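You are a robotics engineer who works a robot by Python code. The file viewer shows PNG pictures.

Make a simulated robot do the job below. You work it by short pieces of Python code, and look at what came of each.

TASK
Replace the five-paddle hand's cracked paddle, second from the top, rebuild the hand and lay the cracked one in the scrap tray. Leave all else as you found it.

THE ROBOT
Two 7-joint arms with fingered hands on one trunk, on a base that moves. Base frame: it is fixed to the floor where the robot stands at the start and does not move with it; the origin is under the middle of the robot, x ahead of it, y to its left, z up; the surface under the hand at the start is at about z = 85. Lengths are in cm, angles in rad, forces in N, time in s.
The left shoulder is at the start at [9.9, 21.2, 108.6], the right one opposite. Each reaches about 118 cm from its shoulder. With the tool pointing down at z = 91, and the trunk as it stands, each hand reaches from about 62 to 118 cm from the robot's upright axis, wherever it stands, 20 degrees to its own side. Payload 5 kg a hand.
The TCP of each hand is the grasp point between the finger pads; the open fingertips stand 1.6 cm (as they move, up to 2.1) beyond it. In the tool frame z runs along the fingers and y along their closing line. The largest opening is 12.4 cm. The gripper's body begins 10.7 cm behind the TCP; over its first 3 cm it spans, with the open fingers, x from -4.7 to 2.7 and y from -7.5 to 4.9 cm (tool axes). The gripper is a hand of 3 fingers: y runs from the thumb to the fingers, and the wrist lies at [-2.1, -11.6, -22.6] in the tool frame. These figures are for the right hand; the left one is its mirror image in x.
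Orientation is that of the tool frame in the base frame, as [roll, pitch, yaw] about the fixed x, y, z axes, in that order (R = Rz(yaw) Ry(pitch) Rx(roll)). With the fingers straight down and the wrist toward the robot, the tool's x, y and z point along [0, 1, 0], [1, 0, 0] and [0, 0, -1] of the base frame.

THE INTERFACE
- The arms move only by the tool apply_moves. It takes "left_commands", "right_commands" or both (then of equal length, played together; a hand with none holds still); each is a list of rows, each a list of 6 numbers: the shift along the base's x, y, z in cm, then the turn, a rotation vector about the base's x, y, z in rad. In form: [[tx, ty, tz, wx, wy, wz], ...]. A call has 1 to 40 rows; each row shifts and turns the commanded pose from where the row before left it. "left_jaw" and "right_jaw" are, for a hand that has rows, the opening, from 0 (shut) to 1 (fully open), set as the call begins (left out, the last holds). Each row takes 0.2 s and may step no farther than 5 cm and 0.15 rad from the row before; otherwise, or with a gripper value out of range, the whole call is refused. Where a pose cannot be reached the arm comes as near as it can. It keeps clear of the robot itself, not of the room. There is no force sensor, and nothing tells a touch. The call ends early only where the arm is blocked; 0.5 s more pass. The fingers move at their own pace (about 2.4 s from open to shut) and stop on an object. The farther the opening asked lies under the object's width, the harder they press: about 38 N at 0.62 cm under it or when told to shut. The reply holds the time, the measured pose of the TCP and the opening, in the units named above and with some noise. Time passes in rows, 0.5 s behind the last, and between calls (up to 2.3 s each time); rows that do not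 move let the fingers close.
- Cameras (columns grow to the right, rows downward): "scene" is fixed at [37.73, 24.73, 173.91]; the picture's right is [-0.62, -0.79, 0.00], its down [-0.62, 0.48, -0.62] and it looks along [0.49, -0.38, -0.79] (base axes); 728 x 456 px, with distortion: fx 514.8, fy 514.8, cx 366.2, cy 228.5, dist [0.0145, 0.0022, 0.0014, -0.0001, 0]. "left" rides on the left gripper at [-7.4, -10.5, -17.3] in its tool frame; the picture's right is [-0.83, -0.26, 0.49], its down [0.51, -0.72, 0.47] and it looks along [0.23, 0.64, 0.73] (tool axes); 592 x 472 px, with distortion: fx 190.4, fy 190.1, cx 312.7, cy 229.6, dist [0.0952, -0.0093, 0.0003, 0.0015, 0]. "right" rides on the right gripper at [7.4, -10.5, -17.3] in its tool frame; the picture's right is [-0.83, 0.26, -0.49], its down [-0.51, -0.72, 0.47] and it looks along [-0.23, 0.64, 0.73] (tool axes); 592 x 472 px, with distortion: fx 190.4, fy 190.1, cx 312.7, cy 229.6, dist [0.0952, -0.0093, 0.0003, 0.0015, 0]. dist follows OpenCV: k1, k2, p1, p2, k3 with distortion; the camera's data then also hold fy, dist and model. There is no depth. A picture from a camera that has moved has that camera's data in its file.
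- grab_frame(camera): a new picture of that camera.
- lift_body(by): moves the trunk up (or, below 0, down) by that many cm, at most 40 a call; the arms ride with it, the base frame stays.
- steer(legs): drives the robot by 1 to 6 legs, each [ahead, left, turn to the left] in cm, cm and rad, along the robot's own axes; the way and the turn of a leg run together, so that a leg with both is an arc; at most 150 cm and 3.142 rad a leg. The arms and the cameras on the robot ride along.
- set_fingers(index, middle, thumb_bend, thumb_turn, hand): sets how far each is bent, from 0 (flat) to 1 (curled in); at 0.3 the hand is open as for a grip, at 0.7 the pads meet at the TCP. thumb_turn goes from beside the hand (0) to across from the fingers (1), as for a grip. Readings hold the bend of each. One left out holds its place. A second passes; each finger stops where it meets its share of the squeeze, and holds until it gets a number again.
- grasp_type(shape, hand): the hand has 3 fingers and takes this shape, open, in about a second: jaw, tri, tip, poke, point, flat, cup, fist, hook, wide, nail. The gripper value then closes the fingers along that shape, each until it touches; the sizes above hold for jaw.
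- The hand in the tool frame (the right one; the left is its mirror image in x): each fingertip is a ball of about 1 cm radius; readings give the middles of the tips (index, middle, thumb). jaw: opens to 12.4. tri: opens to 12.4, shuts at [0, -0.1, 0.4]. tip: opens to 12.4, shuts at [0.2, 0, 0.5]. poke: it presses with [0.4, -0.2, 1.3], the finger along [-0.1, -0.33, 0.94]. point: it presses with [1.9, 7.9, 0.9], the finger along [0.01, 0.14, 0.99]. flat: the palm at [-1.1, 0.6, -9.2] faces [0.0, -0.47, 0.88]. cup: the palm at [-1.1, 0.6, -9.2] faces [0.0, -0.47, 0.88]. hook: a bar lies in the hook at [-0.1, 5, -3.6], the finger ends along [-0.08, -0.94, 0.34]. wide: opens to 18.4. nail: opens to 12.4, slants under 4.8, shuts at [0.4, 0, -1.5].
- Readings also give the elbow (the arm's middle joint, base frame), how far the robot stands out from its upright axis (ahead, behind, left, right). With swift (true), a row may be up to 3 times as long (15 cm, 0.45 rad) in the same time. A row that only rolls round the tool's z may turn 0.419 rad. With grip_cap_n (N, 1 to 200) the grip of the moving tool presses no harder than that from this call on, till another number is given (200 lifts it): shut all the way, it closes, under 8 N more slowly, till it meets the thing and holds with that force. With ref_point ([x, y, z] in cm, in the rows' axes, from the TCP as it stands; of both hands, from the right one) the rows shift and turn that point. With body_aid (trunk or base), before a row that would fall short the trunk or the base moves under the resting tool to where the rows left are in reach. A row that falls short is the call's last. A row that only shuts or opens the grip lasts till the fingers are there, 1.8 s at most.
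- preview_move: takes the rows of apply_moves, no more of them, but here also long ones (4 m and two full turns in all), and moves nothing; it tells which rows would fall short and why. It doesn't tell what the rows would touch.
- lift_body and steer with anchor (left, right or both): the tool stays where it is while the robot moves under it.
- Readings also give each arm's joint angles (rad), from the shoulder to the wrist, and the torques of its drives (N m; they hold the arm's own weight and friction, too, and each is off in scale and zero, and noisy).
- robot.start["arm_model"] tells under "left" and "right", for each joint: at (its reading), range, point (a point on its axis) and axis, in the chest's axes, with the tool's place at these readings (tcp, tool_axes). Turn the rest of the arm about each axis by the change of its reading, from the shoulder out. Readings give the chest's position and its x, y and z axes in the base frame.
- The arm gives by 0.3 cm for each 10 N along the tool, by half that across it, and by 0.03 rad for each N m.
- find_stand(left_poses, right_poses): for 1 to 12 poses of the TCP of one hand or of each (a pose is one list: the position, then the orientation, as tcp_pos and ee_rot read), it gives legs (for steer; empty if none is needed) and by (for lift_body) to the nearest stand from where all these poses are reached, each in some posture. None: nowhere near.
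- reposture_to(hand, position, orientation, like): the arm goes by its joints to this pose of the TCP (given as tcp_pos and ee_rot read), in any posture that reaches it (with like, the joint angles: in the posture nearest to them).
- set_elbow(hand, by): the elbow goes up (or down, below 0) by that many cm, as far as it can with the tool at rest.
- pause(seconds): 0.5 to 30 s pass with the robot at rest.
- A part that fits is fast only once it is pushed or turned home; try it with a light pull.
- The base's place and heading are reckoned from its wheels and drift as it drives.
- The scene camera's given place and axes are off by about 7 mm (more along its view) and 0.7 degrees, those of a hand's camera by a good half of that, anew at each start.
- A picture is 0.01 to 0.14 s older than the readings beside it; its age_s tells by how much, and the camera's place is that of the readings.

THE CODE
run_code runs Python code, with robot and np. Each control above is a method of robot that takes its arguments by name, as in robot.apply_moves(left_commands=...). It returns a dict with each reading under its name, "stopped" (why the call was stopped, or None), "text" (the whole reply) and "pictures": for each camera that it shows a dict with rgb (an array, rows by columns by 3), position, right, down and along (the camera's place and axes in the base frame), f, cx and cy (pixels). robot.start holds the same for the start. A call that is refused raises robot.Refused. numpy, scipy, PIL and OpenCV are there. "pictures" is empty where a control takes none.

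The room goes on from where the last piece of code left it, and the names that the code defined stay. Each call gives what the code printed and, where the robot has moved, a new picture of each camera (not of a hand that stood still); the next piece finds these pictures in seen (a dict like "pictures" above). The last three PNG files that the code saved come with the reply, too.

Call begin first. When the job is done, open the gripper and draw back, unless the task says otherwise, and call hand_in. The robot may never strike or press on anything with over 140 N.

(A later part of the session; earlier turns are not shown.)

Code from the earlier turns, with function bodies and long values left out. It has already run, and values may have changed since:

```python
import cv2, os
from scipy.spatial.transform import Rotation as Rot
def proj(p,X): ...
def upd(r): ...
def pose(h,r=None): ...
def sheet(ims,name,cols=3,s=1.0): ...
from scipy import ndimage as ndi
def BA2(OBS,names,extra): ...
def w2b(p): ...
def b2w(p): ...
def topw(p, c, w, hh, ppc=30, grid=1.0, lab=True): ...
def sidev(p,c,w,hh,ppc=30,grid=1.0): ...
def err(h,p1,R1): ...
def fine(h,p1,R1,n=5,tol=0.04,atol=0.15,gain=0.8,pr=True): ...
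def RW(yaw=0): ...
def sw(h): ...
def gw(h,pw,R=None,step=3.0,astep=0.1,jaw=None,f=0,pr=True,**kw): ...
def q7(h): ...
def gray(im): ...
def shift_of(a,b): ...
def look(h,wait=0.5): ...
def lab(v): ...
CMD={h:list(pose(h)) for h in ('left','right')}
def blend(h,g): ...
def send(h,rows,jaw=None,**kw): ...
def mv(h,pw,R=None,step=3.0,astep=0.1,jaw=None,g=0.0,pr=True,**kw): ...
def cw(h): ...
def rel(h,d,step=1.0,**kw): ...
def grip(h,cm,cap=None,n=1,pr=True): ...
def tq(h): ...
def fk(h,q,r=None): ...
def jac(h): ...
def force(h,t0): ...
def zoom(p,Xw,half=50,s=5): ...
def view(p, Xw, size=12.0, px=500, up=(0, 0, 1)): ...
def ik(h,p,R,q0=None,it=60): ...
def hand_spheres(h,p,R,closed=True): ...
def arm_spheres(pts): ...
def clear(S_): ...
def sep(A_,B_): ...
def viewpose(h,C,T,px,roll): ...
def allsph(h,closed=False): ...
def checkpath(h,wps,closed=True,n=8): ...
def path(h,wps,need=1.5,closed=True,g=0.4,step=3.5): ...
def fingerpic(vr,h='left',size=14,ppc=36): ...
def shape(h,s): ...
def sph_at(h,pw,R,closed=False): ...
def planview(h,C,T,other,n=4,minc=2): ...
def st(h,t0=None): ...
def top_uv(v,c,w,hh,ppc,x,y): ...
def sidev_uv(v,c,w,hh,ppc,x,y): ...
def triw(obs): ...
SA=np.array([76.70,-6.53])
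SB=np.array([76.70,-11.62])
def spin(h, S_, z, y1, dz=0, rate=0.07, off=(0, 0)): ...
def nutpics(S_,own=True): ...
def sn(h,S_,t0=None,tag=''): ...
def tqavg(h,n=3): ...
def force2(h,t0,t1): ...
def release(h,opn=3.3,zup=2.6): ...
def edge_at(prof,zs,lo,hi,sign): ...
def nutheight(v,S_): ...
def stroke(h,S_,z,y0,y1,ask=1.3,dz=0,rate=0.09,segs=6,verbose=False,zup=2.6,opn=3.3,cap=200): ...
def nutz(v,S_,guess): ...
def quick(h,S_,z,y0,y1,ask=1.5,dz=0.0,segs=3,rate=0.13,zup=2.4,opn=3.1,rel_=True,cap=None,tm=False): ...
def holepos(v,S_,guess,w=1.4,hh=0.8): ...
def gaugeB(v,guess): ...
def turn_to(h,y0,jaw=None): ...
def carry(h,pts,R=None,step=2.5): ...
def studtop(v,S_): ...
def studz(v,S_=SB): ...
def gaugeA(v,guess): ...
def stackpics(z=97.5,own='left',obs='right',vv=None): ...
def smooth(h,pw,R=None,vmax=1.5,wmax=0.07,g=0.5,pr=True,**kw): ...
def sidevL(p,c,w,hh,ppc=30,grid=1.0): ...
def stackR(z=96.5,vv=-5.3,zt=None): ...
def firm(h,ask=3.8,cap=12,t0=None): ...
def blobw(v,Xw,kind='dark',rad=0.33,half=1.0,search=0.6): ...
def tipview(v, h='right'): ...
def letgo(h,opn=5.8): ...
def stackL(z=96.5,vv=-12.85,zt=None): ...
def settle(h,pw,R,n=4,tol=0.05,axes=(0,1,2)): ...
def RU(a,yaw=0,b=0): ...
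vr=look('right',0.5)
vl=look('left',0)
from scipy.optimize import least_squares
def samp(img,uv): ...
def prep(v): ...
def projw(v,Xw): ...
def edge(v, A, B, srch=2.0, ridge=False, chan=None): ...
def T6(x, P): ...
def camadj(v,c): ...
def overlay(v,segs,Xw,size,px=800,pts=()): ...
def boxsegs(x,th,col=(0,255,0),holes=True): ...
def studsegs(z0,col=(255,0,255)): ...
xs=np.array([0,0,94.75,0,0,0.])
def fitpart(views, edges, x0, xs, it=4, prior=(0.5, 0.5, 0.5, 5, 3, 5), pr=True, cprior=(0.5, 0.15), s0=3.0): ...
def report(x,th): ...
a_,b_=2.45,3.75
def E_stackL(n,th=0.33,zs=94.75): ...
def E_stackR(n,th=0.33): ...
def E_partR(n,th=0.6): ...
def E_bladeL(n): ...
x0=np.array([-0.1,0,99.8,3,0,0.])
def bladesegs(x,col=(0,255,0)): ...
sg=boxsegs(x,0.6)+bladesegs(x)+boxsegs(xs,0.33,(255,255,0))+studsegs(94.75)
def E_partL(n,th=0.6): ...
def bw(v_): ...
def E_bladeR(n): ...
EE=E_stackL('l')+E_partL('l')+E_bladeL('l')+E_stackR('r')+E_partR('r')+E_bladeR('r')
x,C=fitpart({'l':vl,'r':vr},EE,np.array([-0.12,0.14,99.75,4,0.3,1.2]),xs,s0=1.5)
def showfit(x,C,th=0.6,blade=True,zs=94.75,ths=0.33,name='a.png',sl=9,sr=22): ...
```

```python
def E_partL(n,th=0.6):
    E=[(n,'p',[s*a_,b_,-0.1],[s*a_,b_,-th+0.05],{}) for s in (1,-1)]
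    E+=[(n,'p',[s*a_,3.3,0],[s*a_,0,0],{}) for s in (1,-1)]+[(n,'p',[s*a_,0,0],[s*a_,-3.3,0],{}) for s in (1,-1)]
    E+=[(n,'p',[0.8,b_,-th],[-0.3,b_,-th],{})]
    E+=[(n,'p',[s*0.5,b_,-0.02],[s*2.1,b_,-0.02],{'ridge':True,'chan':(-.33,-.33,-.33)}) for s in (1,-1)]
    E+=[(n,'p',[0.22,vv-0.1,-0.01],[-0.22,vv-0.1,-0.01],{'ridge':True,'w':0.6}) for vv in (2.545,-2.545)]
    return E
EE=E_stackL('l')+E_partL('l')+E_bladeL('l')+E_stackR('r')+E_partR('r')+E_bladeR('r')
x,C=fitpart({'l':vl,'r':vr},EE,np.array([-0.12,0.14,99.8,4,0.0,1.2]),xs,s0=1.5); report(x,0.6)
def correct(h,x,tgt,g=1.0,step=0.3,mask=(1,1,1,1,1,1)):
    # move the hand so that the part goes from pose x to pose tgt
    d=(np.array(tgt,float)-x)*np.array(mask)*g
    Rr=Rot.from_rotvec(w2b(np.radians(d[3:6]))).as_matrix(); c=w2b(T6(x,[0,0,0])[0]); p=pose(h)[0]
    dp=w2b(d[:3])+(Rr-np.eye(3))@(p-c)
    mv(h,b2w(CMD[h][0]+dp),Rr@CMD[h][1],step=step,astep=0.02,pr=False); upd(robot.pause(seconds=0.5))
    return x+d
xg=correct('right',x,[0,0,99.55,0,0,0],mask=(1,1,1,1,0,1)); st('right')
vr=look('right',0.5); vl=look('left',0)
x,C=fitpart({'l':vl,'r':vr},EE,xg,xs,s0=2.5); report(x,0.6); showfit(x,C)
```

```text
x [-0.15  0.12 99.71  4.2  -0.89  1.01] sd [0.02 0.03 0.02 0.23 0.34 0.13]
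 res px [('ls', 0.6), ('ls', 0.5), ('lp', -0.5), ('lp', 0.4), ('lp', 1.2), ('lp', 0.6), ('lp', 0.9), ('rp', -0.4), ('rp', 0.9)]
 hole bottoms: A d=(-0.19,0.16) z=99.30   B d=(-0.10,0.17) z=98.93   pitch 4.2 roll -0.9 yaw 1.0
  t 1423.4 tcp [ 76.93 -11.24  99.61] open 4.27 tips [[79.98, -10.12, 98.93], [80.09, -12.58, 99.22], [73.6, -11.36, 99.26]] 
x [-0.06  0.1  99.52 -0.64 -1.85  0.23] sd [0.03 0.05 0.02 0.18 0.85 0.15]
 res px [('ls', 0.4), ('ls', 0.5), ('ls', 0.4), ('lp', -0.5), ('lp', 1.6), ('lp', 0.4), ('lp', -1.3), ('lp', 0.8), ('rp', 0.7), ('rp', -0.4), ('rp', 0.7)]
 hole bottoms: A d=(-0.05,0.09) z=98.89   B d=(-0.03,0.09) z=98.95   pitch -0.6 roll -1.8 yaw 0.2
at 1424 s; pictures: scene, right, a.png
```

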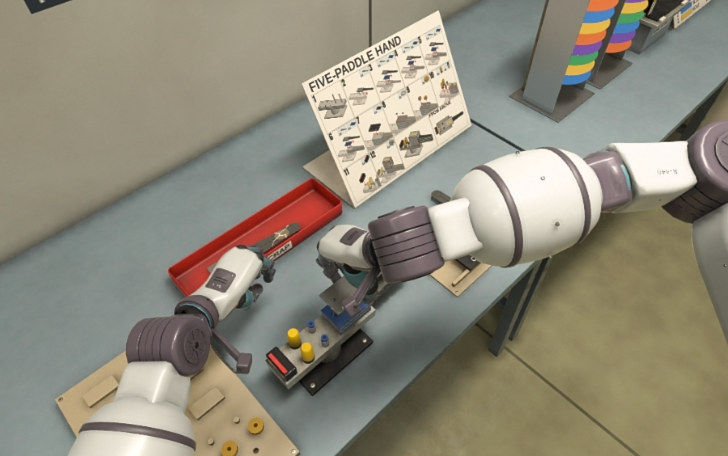

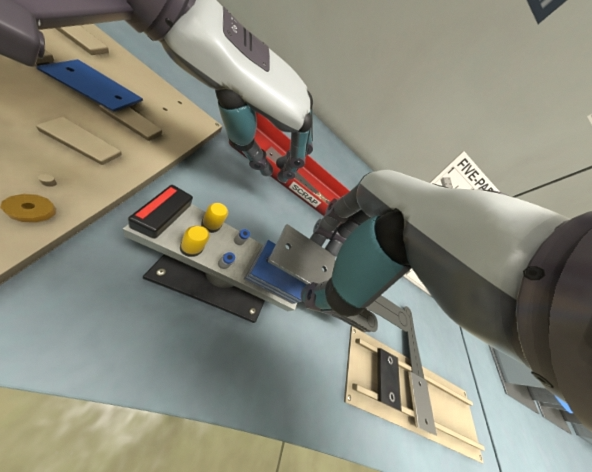

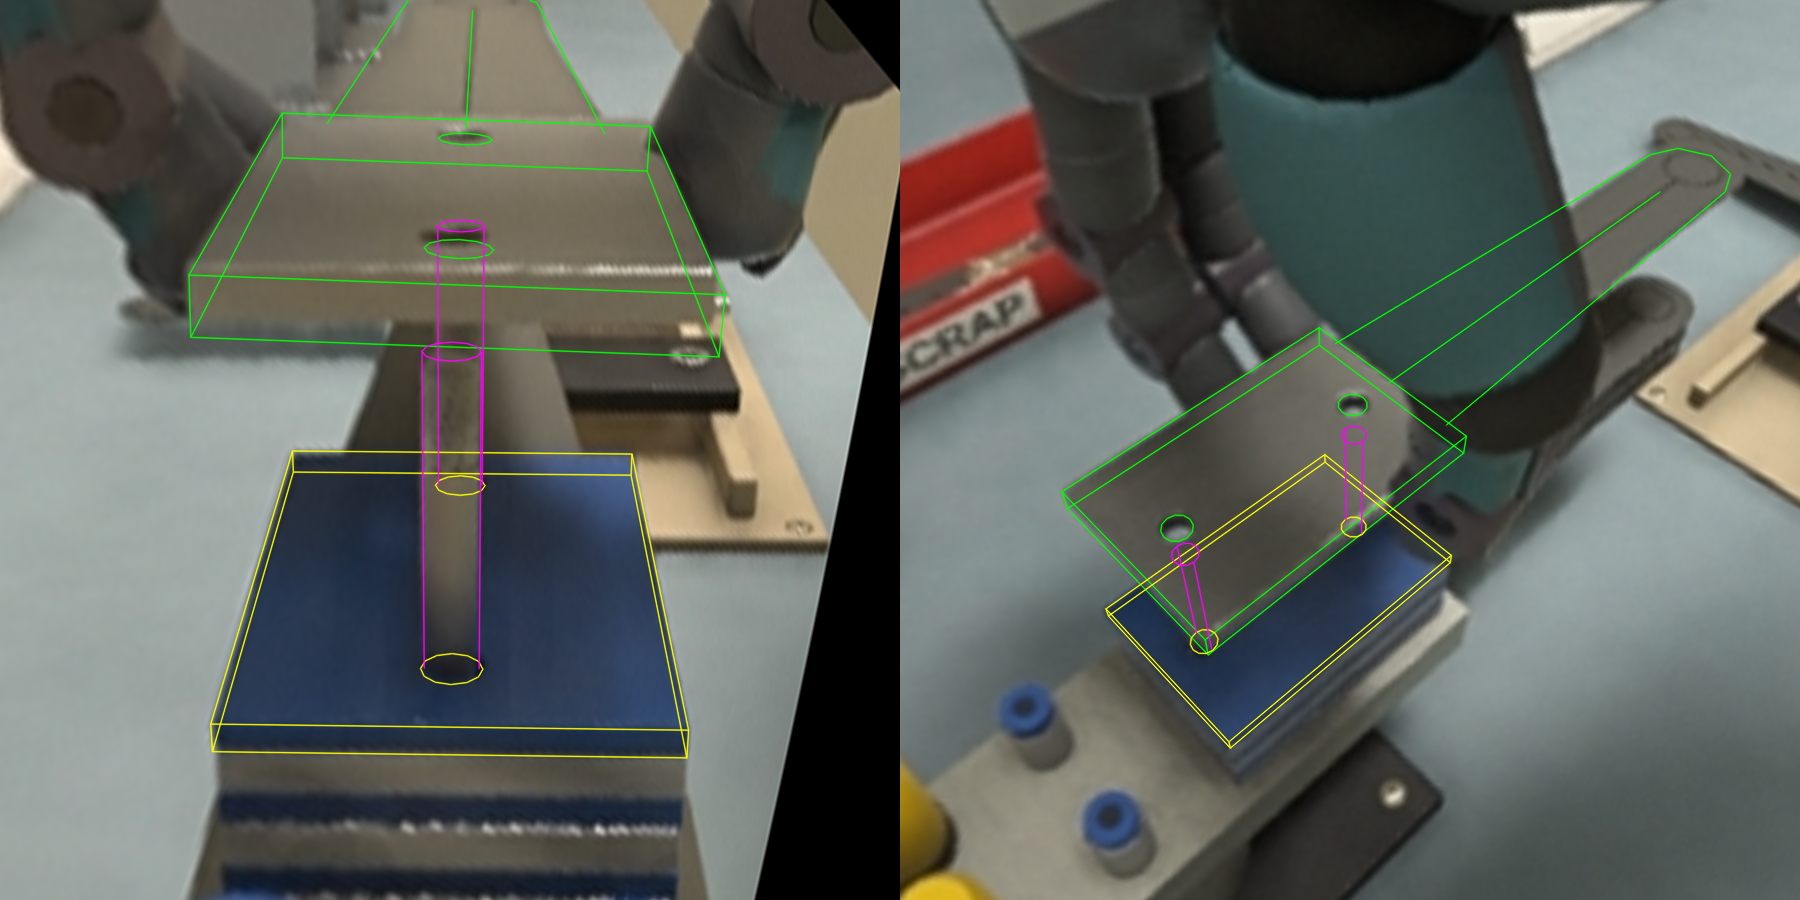

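```python
def E_partL(n,th=0.54,a_=2.42,b_=3.73):
    E=[(n,'p',[s*a_,b_,-0.1],[s*a_,b_,-th+0.05],{}) for s in (1,-1)]
    E+=[(n,'p',[s*a_,3.3,-0.02],[s*a_,0,-0.02],{}) for s in (1,-1)]+[(n,'p',[s*a_,0,-0.02],[s*a_,-3.3,-0.02],{}) for s in (1,-1)]
    E+=[(n,'p',[0.8,b_,-th],[-0.3,b_,-th],{})]+[(n,'p',[s*1.2,b_,-th],[s*2.2,b_,-th],{'w':0.6}) for s in (1,-1)]
    E+=[(n,'p',[s*0.5,b_,-0.02],[s*2.1,b_,-0.02],{'ridge':True,'chan':(-.33,-.33,-.33)}) for s in (1,-1)]
    E+=[(n,'p',[0.22,vv-0.1,-0.01],[-0.22,vv-0.1,-0.01],{'ridge':True,'w':0.6}) for vv in (2.545,-2.545)]
    return E
def E_partR(n,th=0.54,a_=2.42,b_=3.73):
    return [(n,'p',[2.2,b_,-th],[1.0,b_,-th],{}),(n,'p',[0,b_,-th],[-2.0,b_,-th],{}),(n,'p',[a_,3.4,0],[a_,0.8,0],{}),(n,'p',[-a_,3.2,-th],[-a_,1.2,-th],{}),(n,'p',[-a_,1.2,-th],[-a_,-0.8,-th],{})]
EE=E_stackL('l')+E_partL('l')+E_bladeL('l')+E_stackR('r')+E_partR('r')+E_bladeR('r')
x,C=fitpart({'l':vl,'r':vr},EE,np.array([-0.03,0.05,99.62,0,0,0.2]),xs,s0=1.5); report(x,0.54); showfit(x,C,0.54,sr=13)
sheet([sidevL(vl,[76.7,-5.3,97.5],9,8,80,grid=0.5),topw(C['r'],[76.7,-8.5,x[2]],10,8,80,grid=0.5),topw(C['r'],[76.7,-8.5,94.75],10,8,80,grid=0.5)],'b.png',3,0.8)
```

```text
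x [-0.11  0.11 99.44 -0.93  0.4   0.71] sd [0.02 0.04 0.02 0.16 0.55 0.17]
 res px [('ls', 0.5), ('ls', 0.4), ('lp', 0.5), ('lp', 1.7), ('lp', 0.6), ('lp', 0.6), ('lp', -0.4), ('rs', -0.4), ('rp', 0.7), ('rp', -0.5), ('rp', 0.9)]
 hole bottoms: A d=(-0.15,0.10) z=98.86   B d=(-0.08,0.11) z=98.94   pitch -0.9 roll 0.4 yaw 0.7
at 1424 s; pictures: a.png, b.png
```

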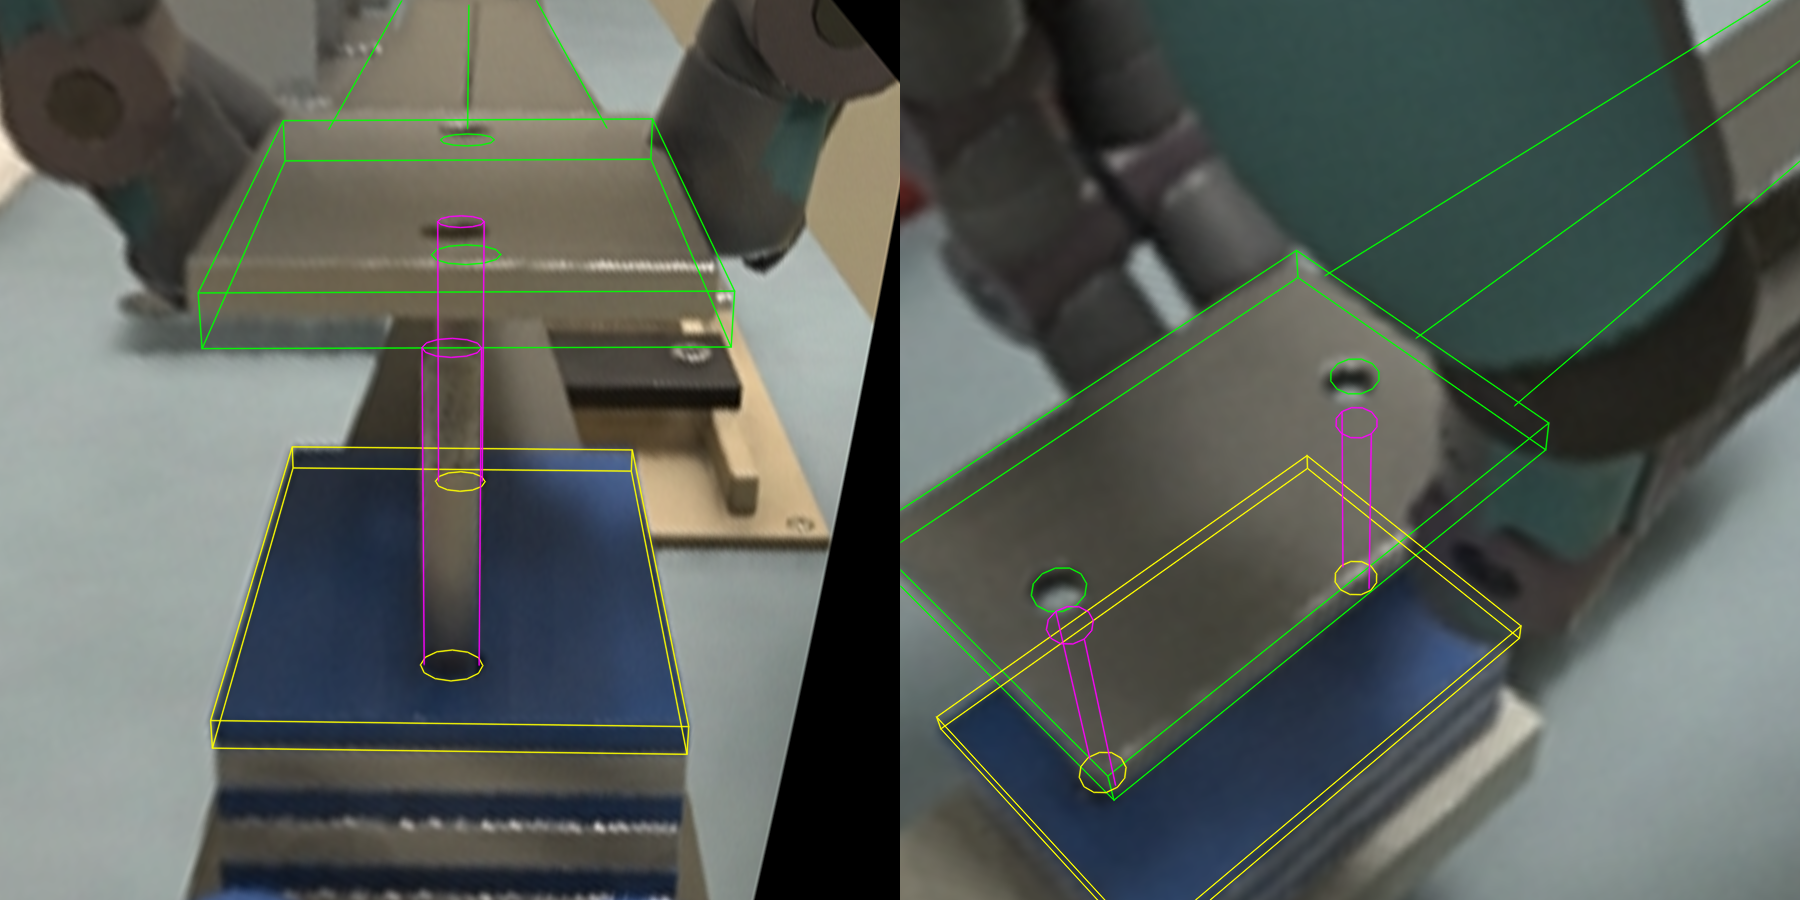

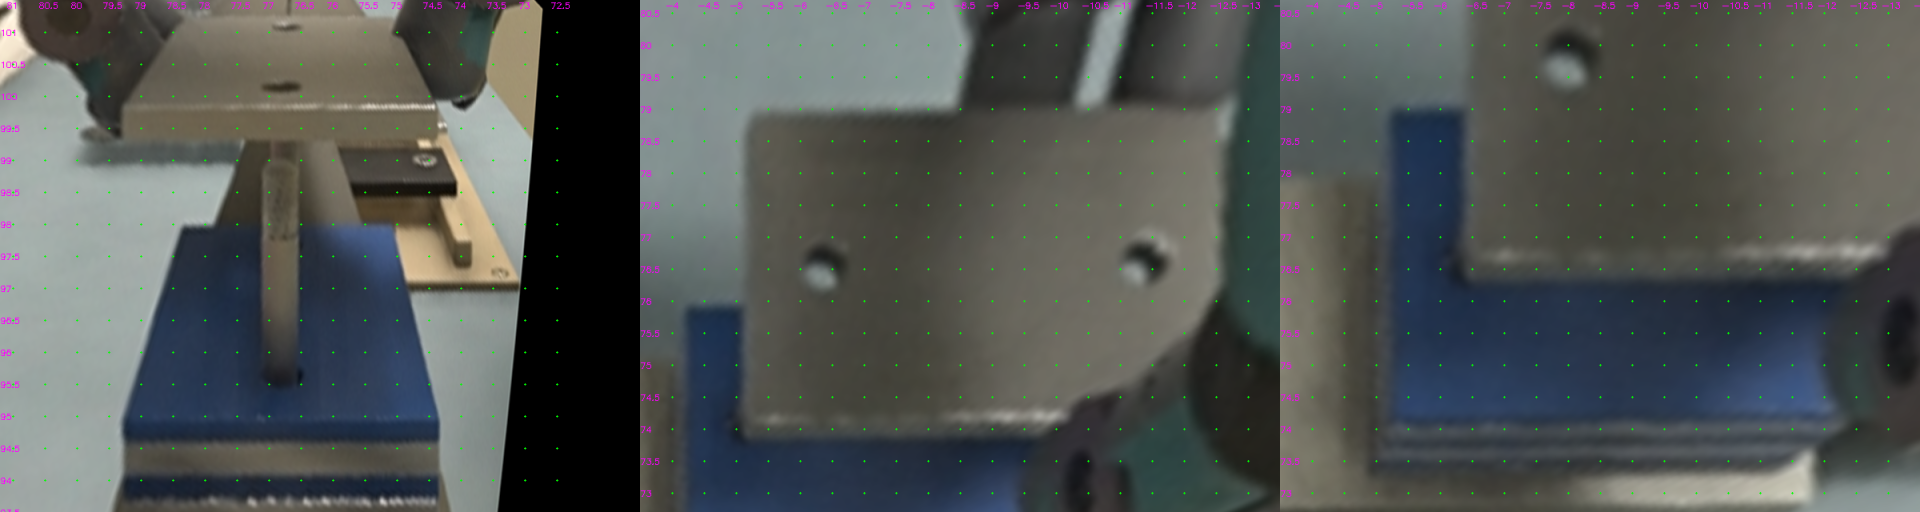

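```python
def fit2(views,edges,x0,xs,s0=2.0,pr=True,**kw):
    _,C=fitpart(views,[e for e in edges if e[1]=='s'],x0,xs,s0=3.0,pr=False,it=3)
    return fitpart(C,edges,x0,xs,s0=s0,pr=pr,**kw)
x,C=fit2({'l':vl,'r':vr},EE,np.array([-0.0,0.1,99.67,0,0,0.2]),xs); report(x,0.54); showfit(x,C,0.54,sr=22)
```

```text
x [-0.06  0.05 99.63 -0.29 -0.88 -0.01] sd [0.02 0.03 0.02 0.16 0.38 0.12]
 res px [('ls', 0.4), ('lp', -0.5), ('lp', 0.5), ('lp', -0.9), ('lp', 0.6), ('lp', -0.6), ('rp', 0.4), ('rp', -0.5), ('rp', 0.9)]
 hole bottoms: A d=(-0.06,0.04) z=99.07   B d=(-0.06,0.04) z=99.10   pitch -0.3 roll -0.9 yaw -0.0
at 1424 s; pictures: a.png
```

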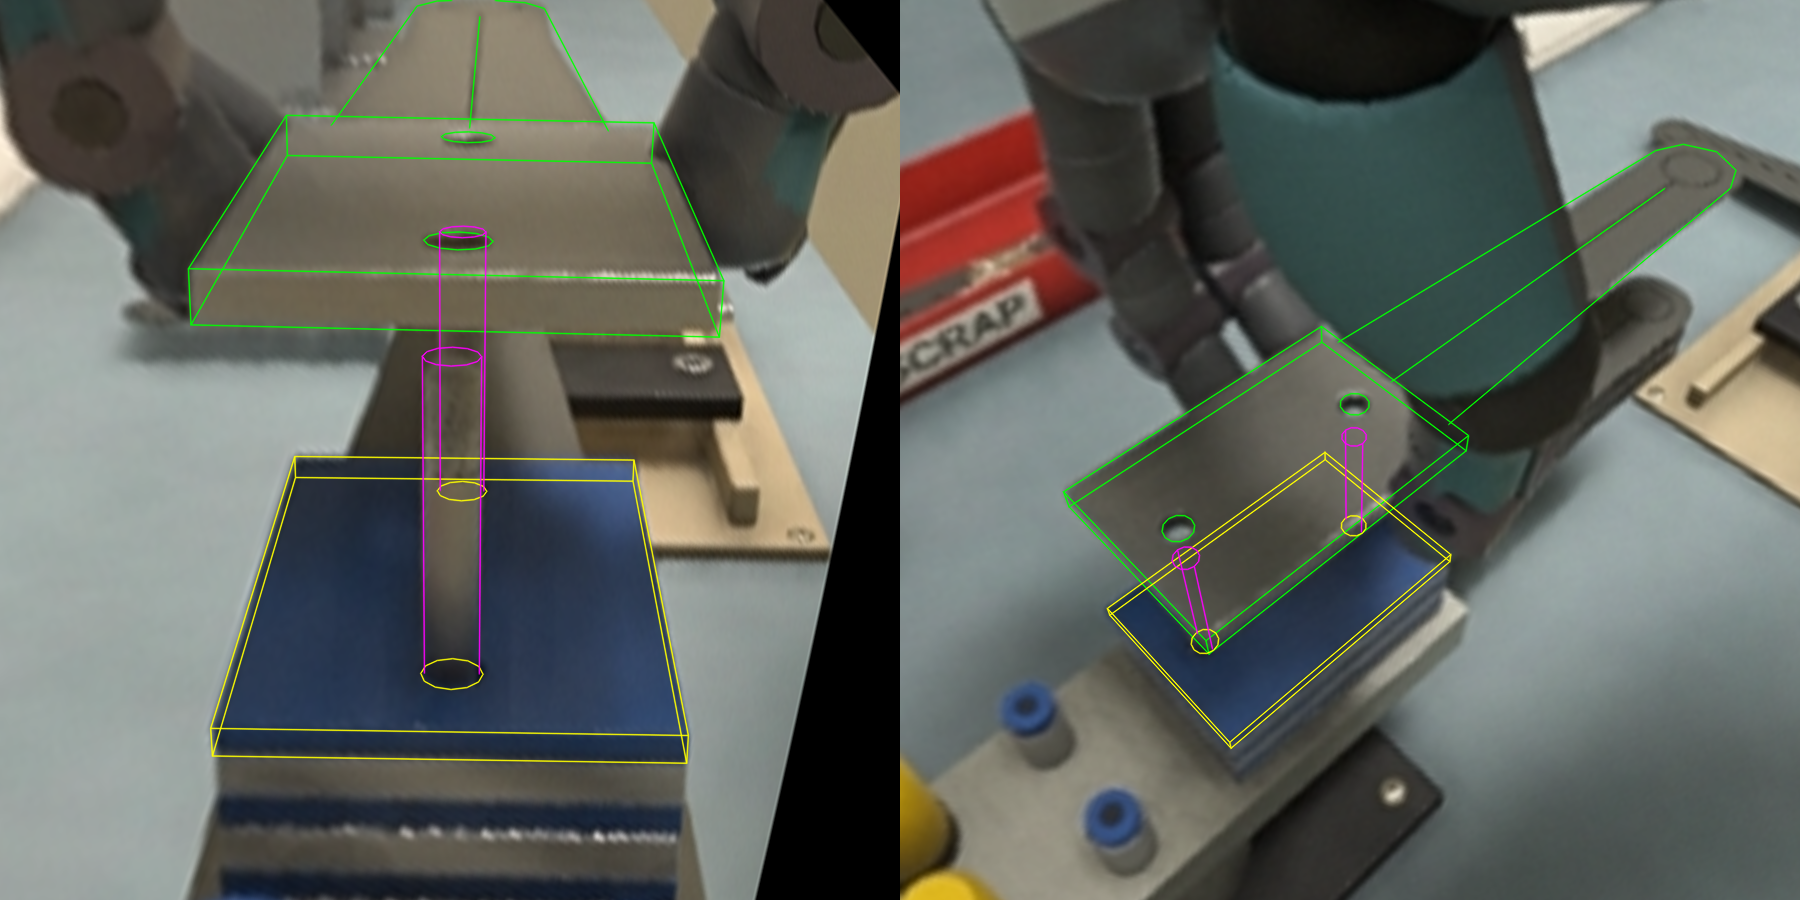

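```python
h='right'
t0=tqavg(h,3)
xg=correct(h,x,[-0.02,-0.03,99.2,0,0,0],mask=(1,1,1,0,0,0)); st(h,t0)
vr=look('right',0.5); vl=look('left',0)
x,C=fit2({'l':vl,'r':vr},EE,xg,xs); report(x,0.54); showfit(x,C,0.54,sr=16)
```

```text
t 1426.6 tcp [ 76.69 -11.23  99.32] open 4.15 tips [[79.69, -10.06, 98.7], [79.83, -12.64, 99.02], [73.36, -11.36, 98.97]] [-0.4 -0.7  0.2]
x [-0.11 -0.02 99.23 -0.35 -0.29  0.43] sd [0.02 0.03 0.02 0.17 0.34 0.13]
 res px [('ls', 0.4), ('lp', -0.6), ('lp', 0.5), ('lp', -0.4), ('lp', -0.6), ('rp', -0.4), ('rp', 1.0)]
 hole bottoms: A d=(-0.13,-0.02) z=98.68   B d=(-0.09,-0.02) z=98.71   pitch -0.4 roll -0.3 yaw 0.4
at 1427 s; pictures: scene, right, a.png
```

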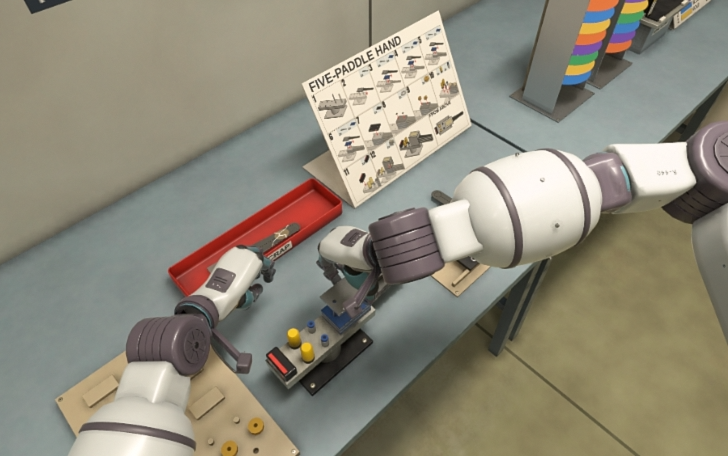

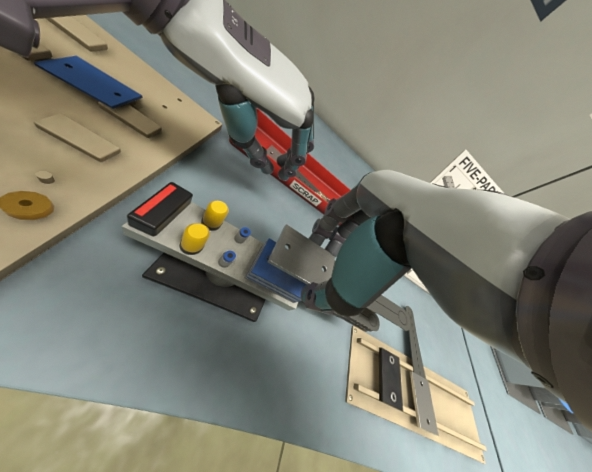

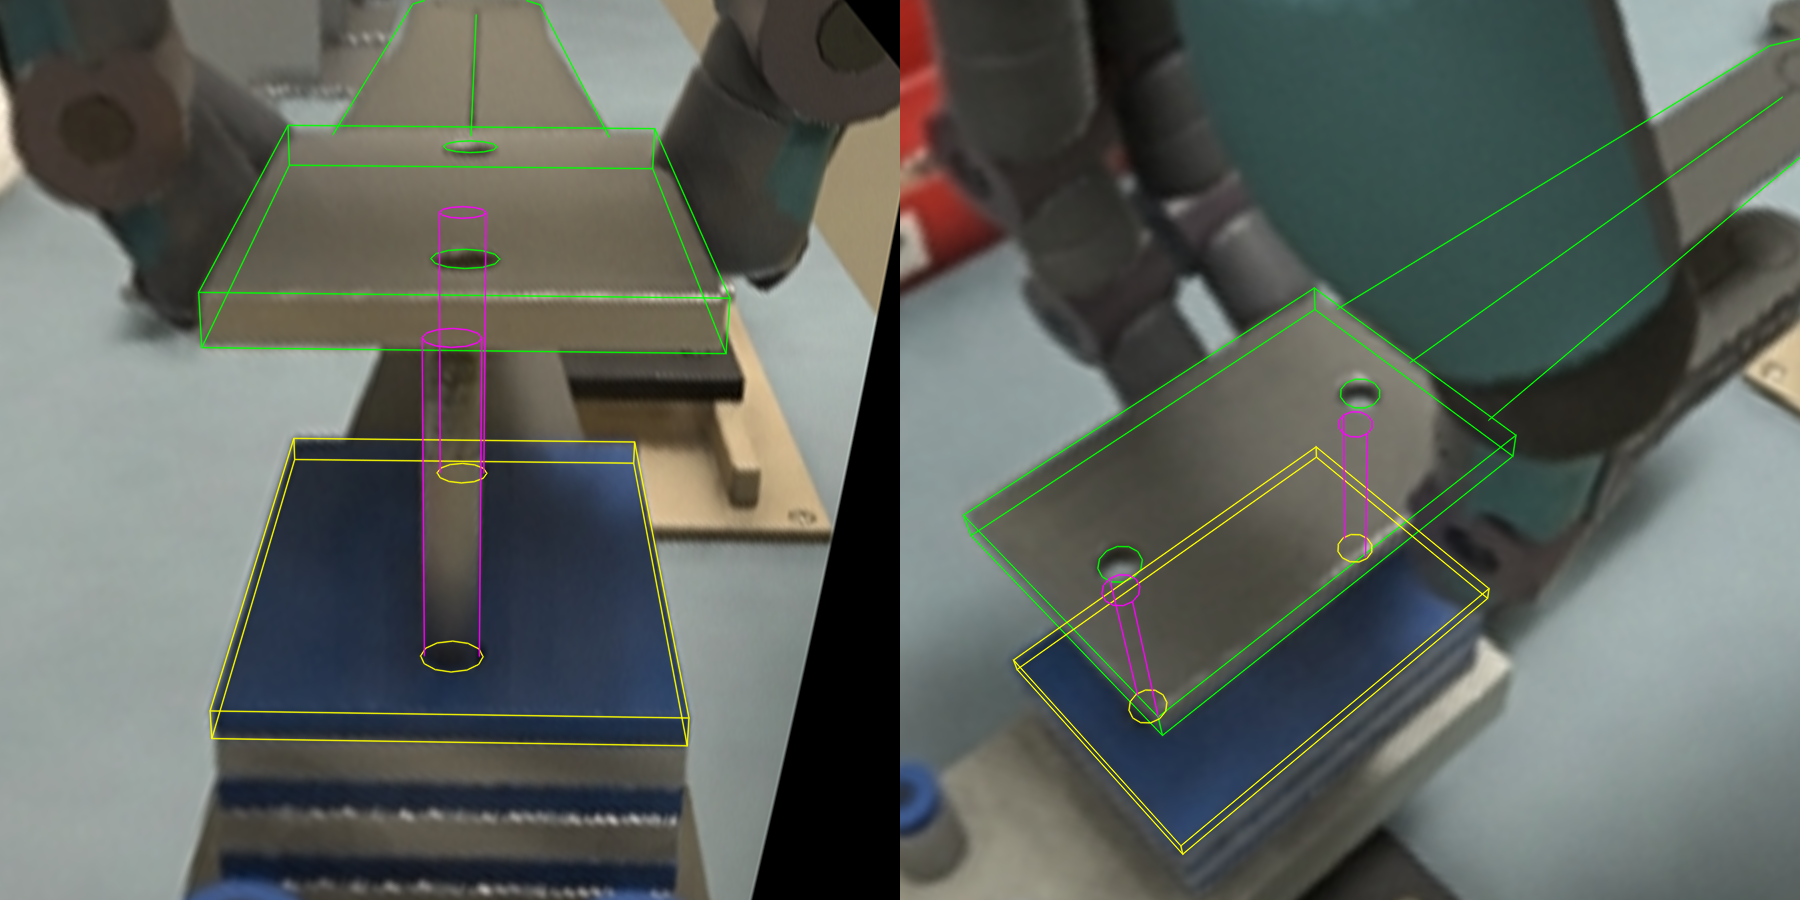

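```python
h='right'
def meas(xg,th=0.54,E=None,xs_=None):
    global vr,vl,C
    vr=look('right',0.3); vl=look('left',0)
    x,C=fit2({'l':vl,'r':vr},EE if E is None else E,xg,xs if xs_ is None else xs_,pr=False); report(x,th); return x
xg=correct(h,x,[0.0,-0.02,99.12,0,0,0.1],mask=(1,1,1,0,0,1)); st(h,t0); x=meas(xg)
if max(abs(x[0]),abs(x[1]+0.02))<0.08:
    xg=correct(h,x,[0.0,-0.02,98.8,0,0,0],mask=(0.5,0.5,1,0,0,0)); st(h,t0); x=meas(xg)
showfit(x,C,0.54,sr=16)
```

```text
t 1428.2 tcp [ 77.05 -11.2   99.1 ] open 4.15 tips [[80.05, -10.02, 98.48], [80.18, -12.6, 98.8], [73.72, -11.32, 98.75]] [ 0.4  0.  -0.4]
Traceback (most recent call last):
  File "code125", line 6, in <module>
    xg=correct(h,x,[0.0,-0.02,99.12,0,0,0.1],mask=(1,1,1,0,0,1)); st(h,t0); x=meas(xg)
                                                                              ~~~~^^^^
  File "code125", line 4, in meas
    vr=look('right',0.3); vl=look('left',0)
  File "code19", line 8, in look
    if wait: upd(robot.pause(seconds=wait))
                 ~~~~~~~~~~~^^^^^^^^^^^^^^
Refused: 0.3 is not a number from 0.5 to 30
at 1428 s; pictures: scene
```

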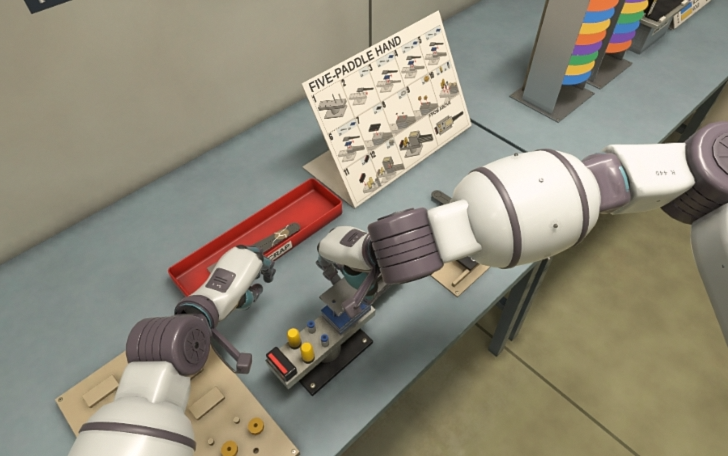

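```python
def meas(xg,th=0.54,E=None,xs_=None):
    global vr,vl,C
    vr=look('right',0.5); vl=look('left',0)
    x,C=fit2({'l':vl,'r':vr},EE if E is None else E,xg,xs if xs_ is None else xs_,pr=False); report(x,th); return x
x=meas(xg); st(h,t0)
showfit(x,C,0.54,sr=16)
```

```text
hole bottoms: A d=(0.03,-0.03) z=98.51   B d=(0.07,-0.03) z=98.54   pitch -0.4 roll -0.7 yaw 0.5
  t 1428.7 tcp [ 77.04 -11.2   99.1 ] open 4.15 tips [[80.04, -10.02, 98.48], [80.17, -12.6, 98.8], [73.71, -11.32, 98.75]] [-0.1 -0.4  0.2]
at 1429 s; pictures: scene, a.png
```

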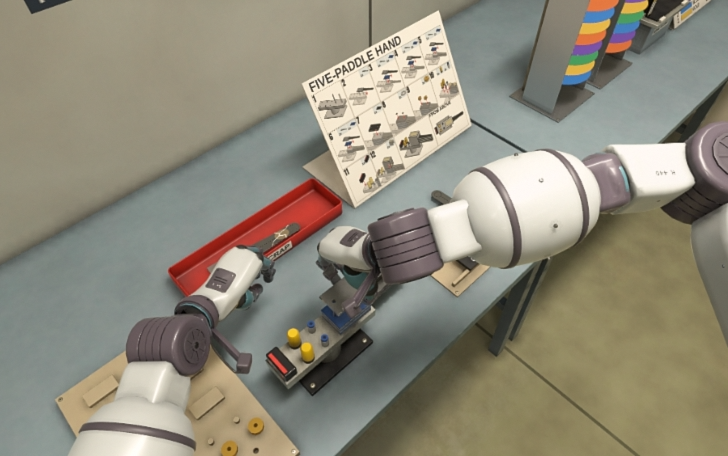

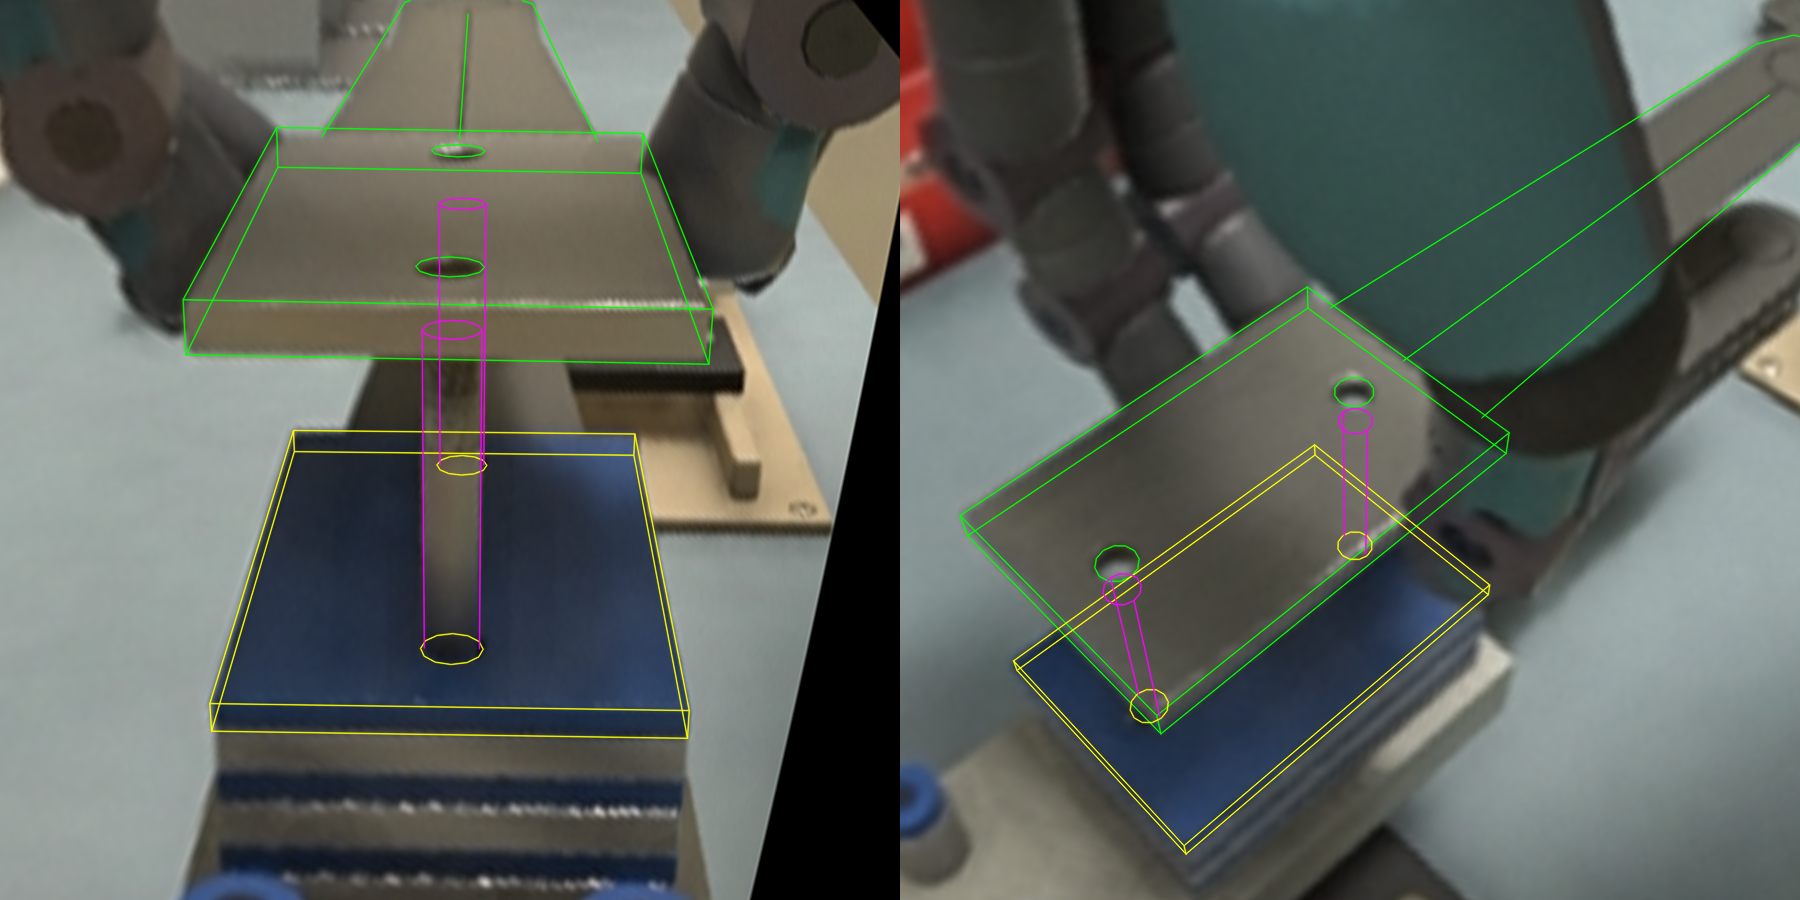

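```python
for k in range(2):
    rel(h,[0,0,-0.3],step=0.15,pr=False); xg=x+np.array([0,0,-0.3,0,0,0]); x=meas(xg); st(h,t0)
    if abs(x[2]-xg[2])>0.15 or abs(x[3])>2: break
showfit(x,C,0.54,sr=16)
```

```text
hole bottoms: A d=(0.05,0.02) z=98.32   B d=(0.05,0.02) z=98.26   pitch 0.6 roll -0.9 yaw -0.0
  t 1429.8 tcp [ 77.   -11.26  98.83] open 4.2 tips [[80.0, -10.09, 98.21], [80.01, -12.54, 98.45], [73.56, -11.23, 98.49]] [0.5 0.6 0.2]
 hole bottoms: A d=(0.04,0.02) z=97.99   B d=(0.05,0.02) z=97.98   pitch 0.1 roll -1.0 yaw 0.1
  t 1431.1 tcp [ 77.12 -11.17  98.46] open 4.21 tips [[80.12, -10.0, 97.84], [80.13, -12.45, 98.08], [73.6, -11.18, 98.17]] [-0.4 -0.2 -0.5]
at 1431 s; pictures: scene, right, a.png
```

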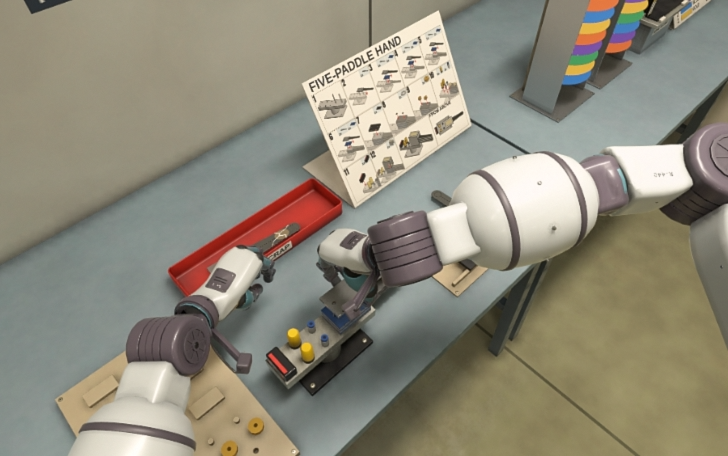

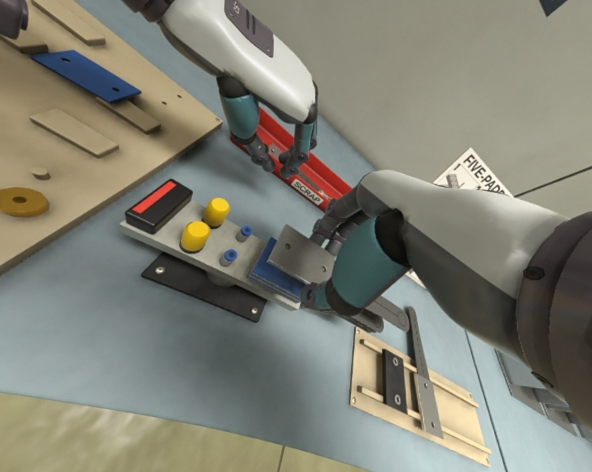

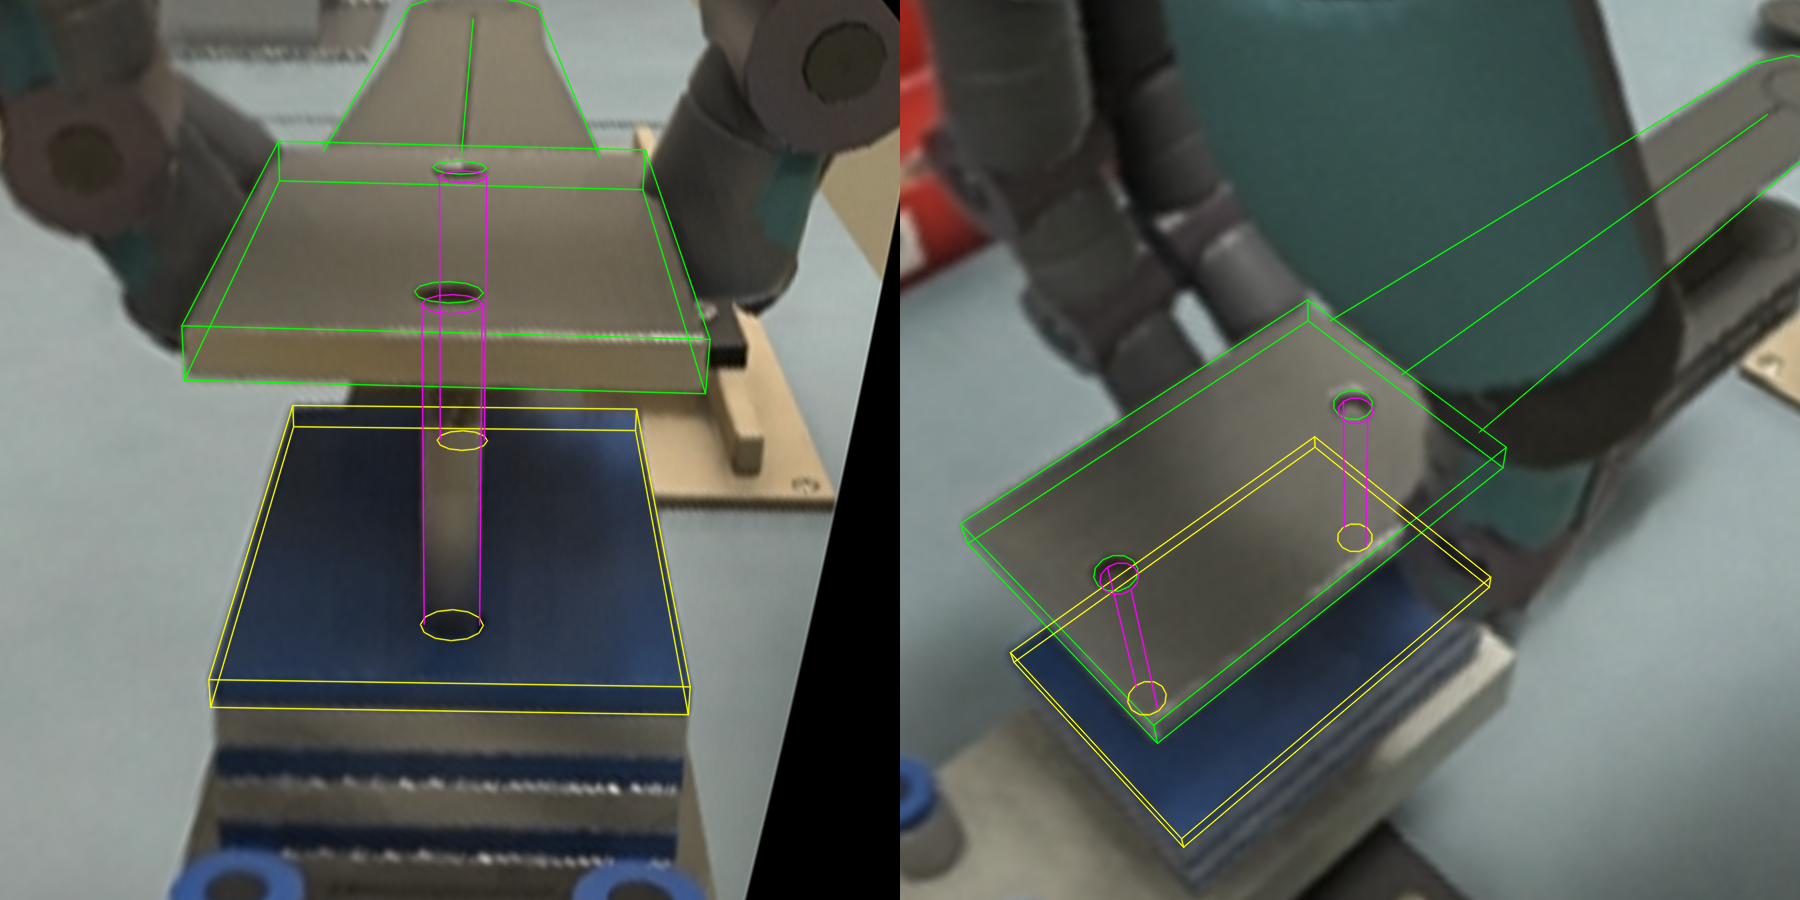

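```python
rel(h,[-0.05,0,0],pr=False)
for k in range(5):
    d=0.5
    rel(h,[0,0,-d],step=0.25,pr=False); xg=np.array([0,0,x[2]-d,0,0,0]); x=meas(xg); st(h,t0)
    if abs(x[2]-xg[2])>0.25 or abs(x[3])>2.5: break
showfit(x,C,0.54,sr=16)
```

```text
hole bottoms: A d=(0.00,0.08) z=97.51   B d=(0.02,0.08) z=97.59   pitch -0.9 roll -0.9 yaw 0.3
  t 1433.0 tcp [ 76.91 -11.18  98.  ] open 4.21 tips [[79.91, -10.01, 97.38], [79.92, -12.46, 97.62], [73.39, -11.19, 97.71]] [ 1.4  0.3 -0.8]
 hole bottoms: A d=(0.03,-0.03) z=97.11   B d=(-0.04,-0.03) z=97.08   pitch 0.4 roll -0.3 yaw -0.9
  t 1434.4 tcp [ 76.98 -11.27  97.52] open 4.27 tips [[79.87, -10.15, 96.93], [79.99, -12.54, 97.14], [73.52, -11.15, 97.22]] [ 1.3  2.4 -1. ]
 hole bottoms: A d=(0.01,-0.03) z=96.74   B d=(-0.02,-0.03) z=96.72   pitch 0.3 roll 3.4 yaw -0.3
  t 1435.7 tcp [ 76.69 -11.23  96.95] open 3.64 tips [[79.08, -10.11, 96.36], [79.25, -12.6, 96.61], [73.56, -11.21, 96.73]] [-3.9  2.3 -2.3]
 hole bottoms: A d=(-0.04,-0.22) z=96.23   B d=(-0.13,-0.22) z=96.35   pitch -1.3 roll -2.7 yaw -1.0
  t 1437.1 tcp [ 76.61 -11.22  96.52] open 3.71 tips [[78.94, -10.08, 96.03], [78.95, -12.51, 96.29], [73.58, -11.22, 96.21]] [-3.6  0.4  0.1]
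 hole bottoms: A d=(0.03,0.33) z=95.88   B d=(0.01,0.33) z=95.93   pitch -0.5 roll -0.9 yaw -0.2
  t 1438.5 tcp [ 76.82 -11.28  96.6 ] open 3.46 tips [[79.15, -10.13, 96.13], [79.39, -12.58, 96.19], [73.62, -11.36, 96.25]] [ 0.2 -0.2  8.3]
at 1438 s; pictures: scene, right, a.png
```

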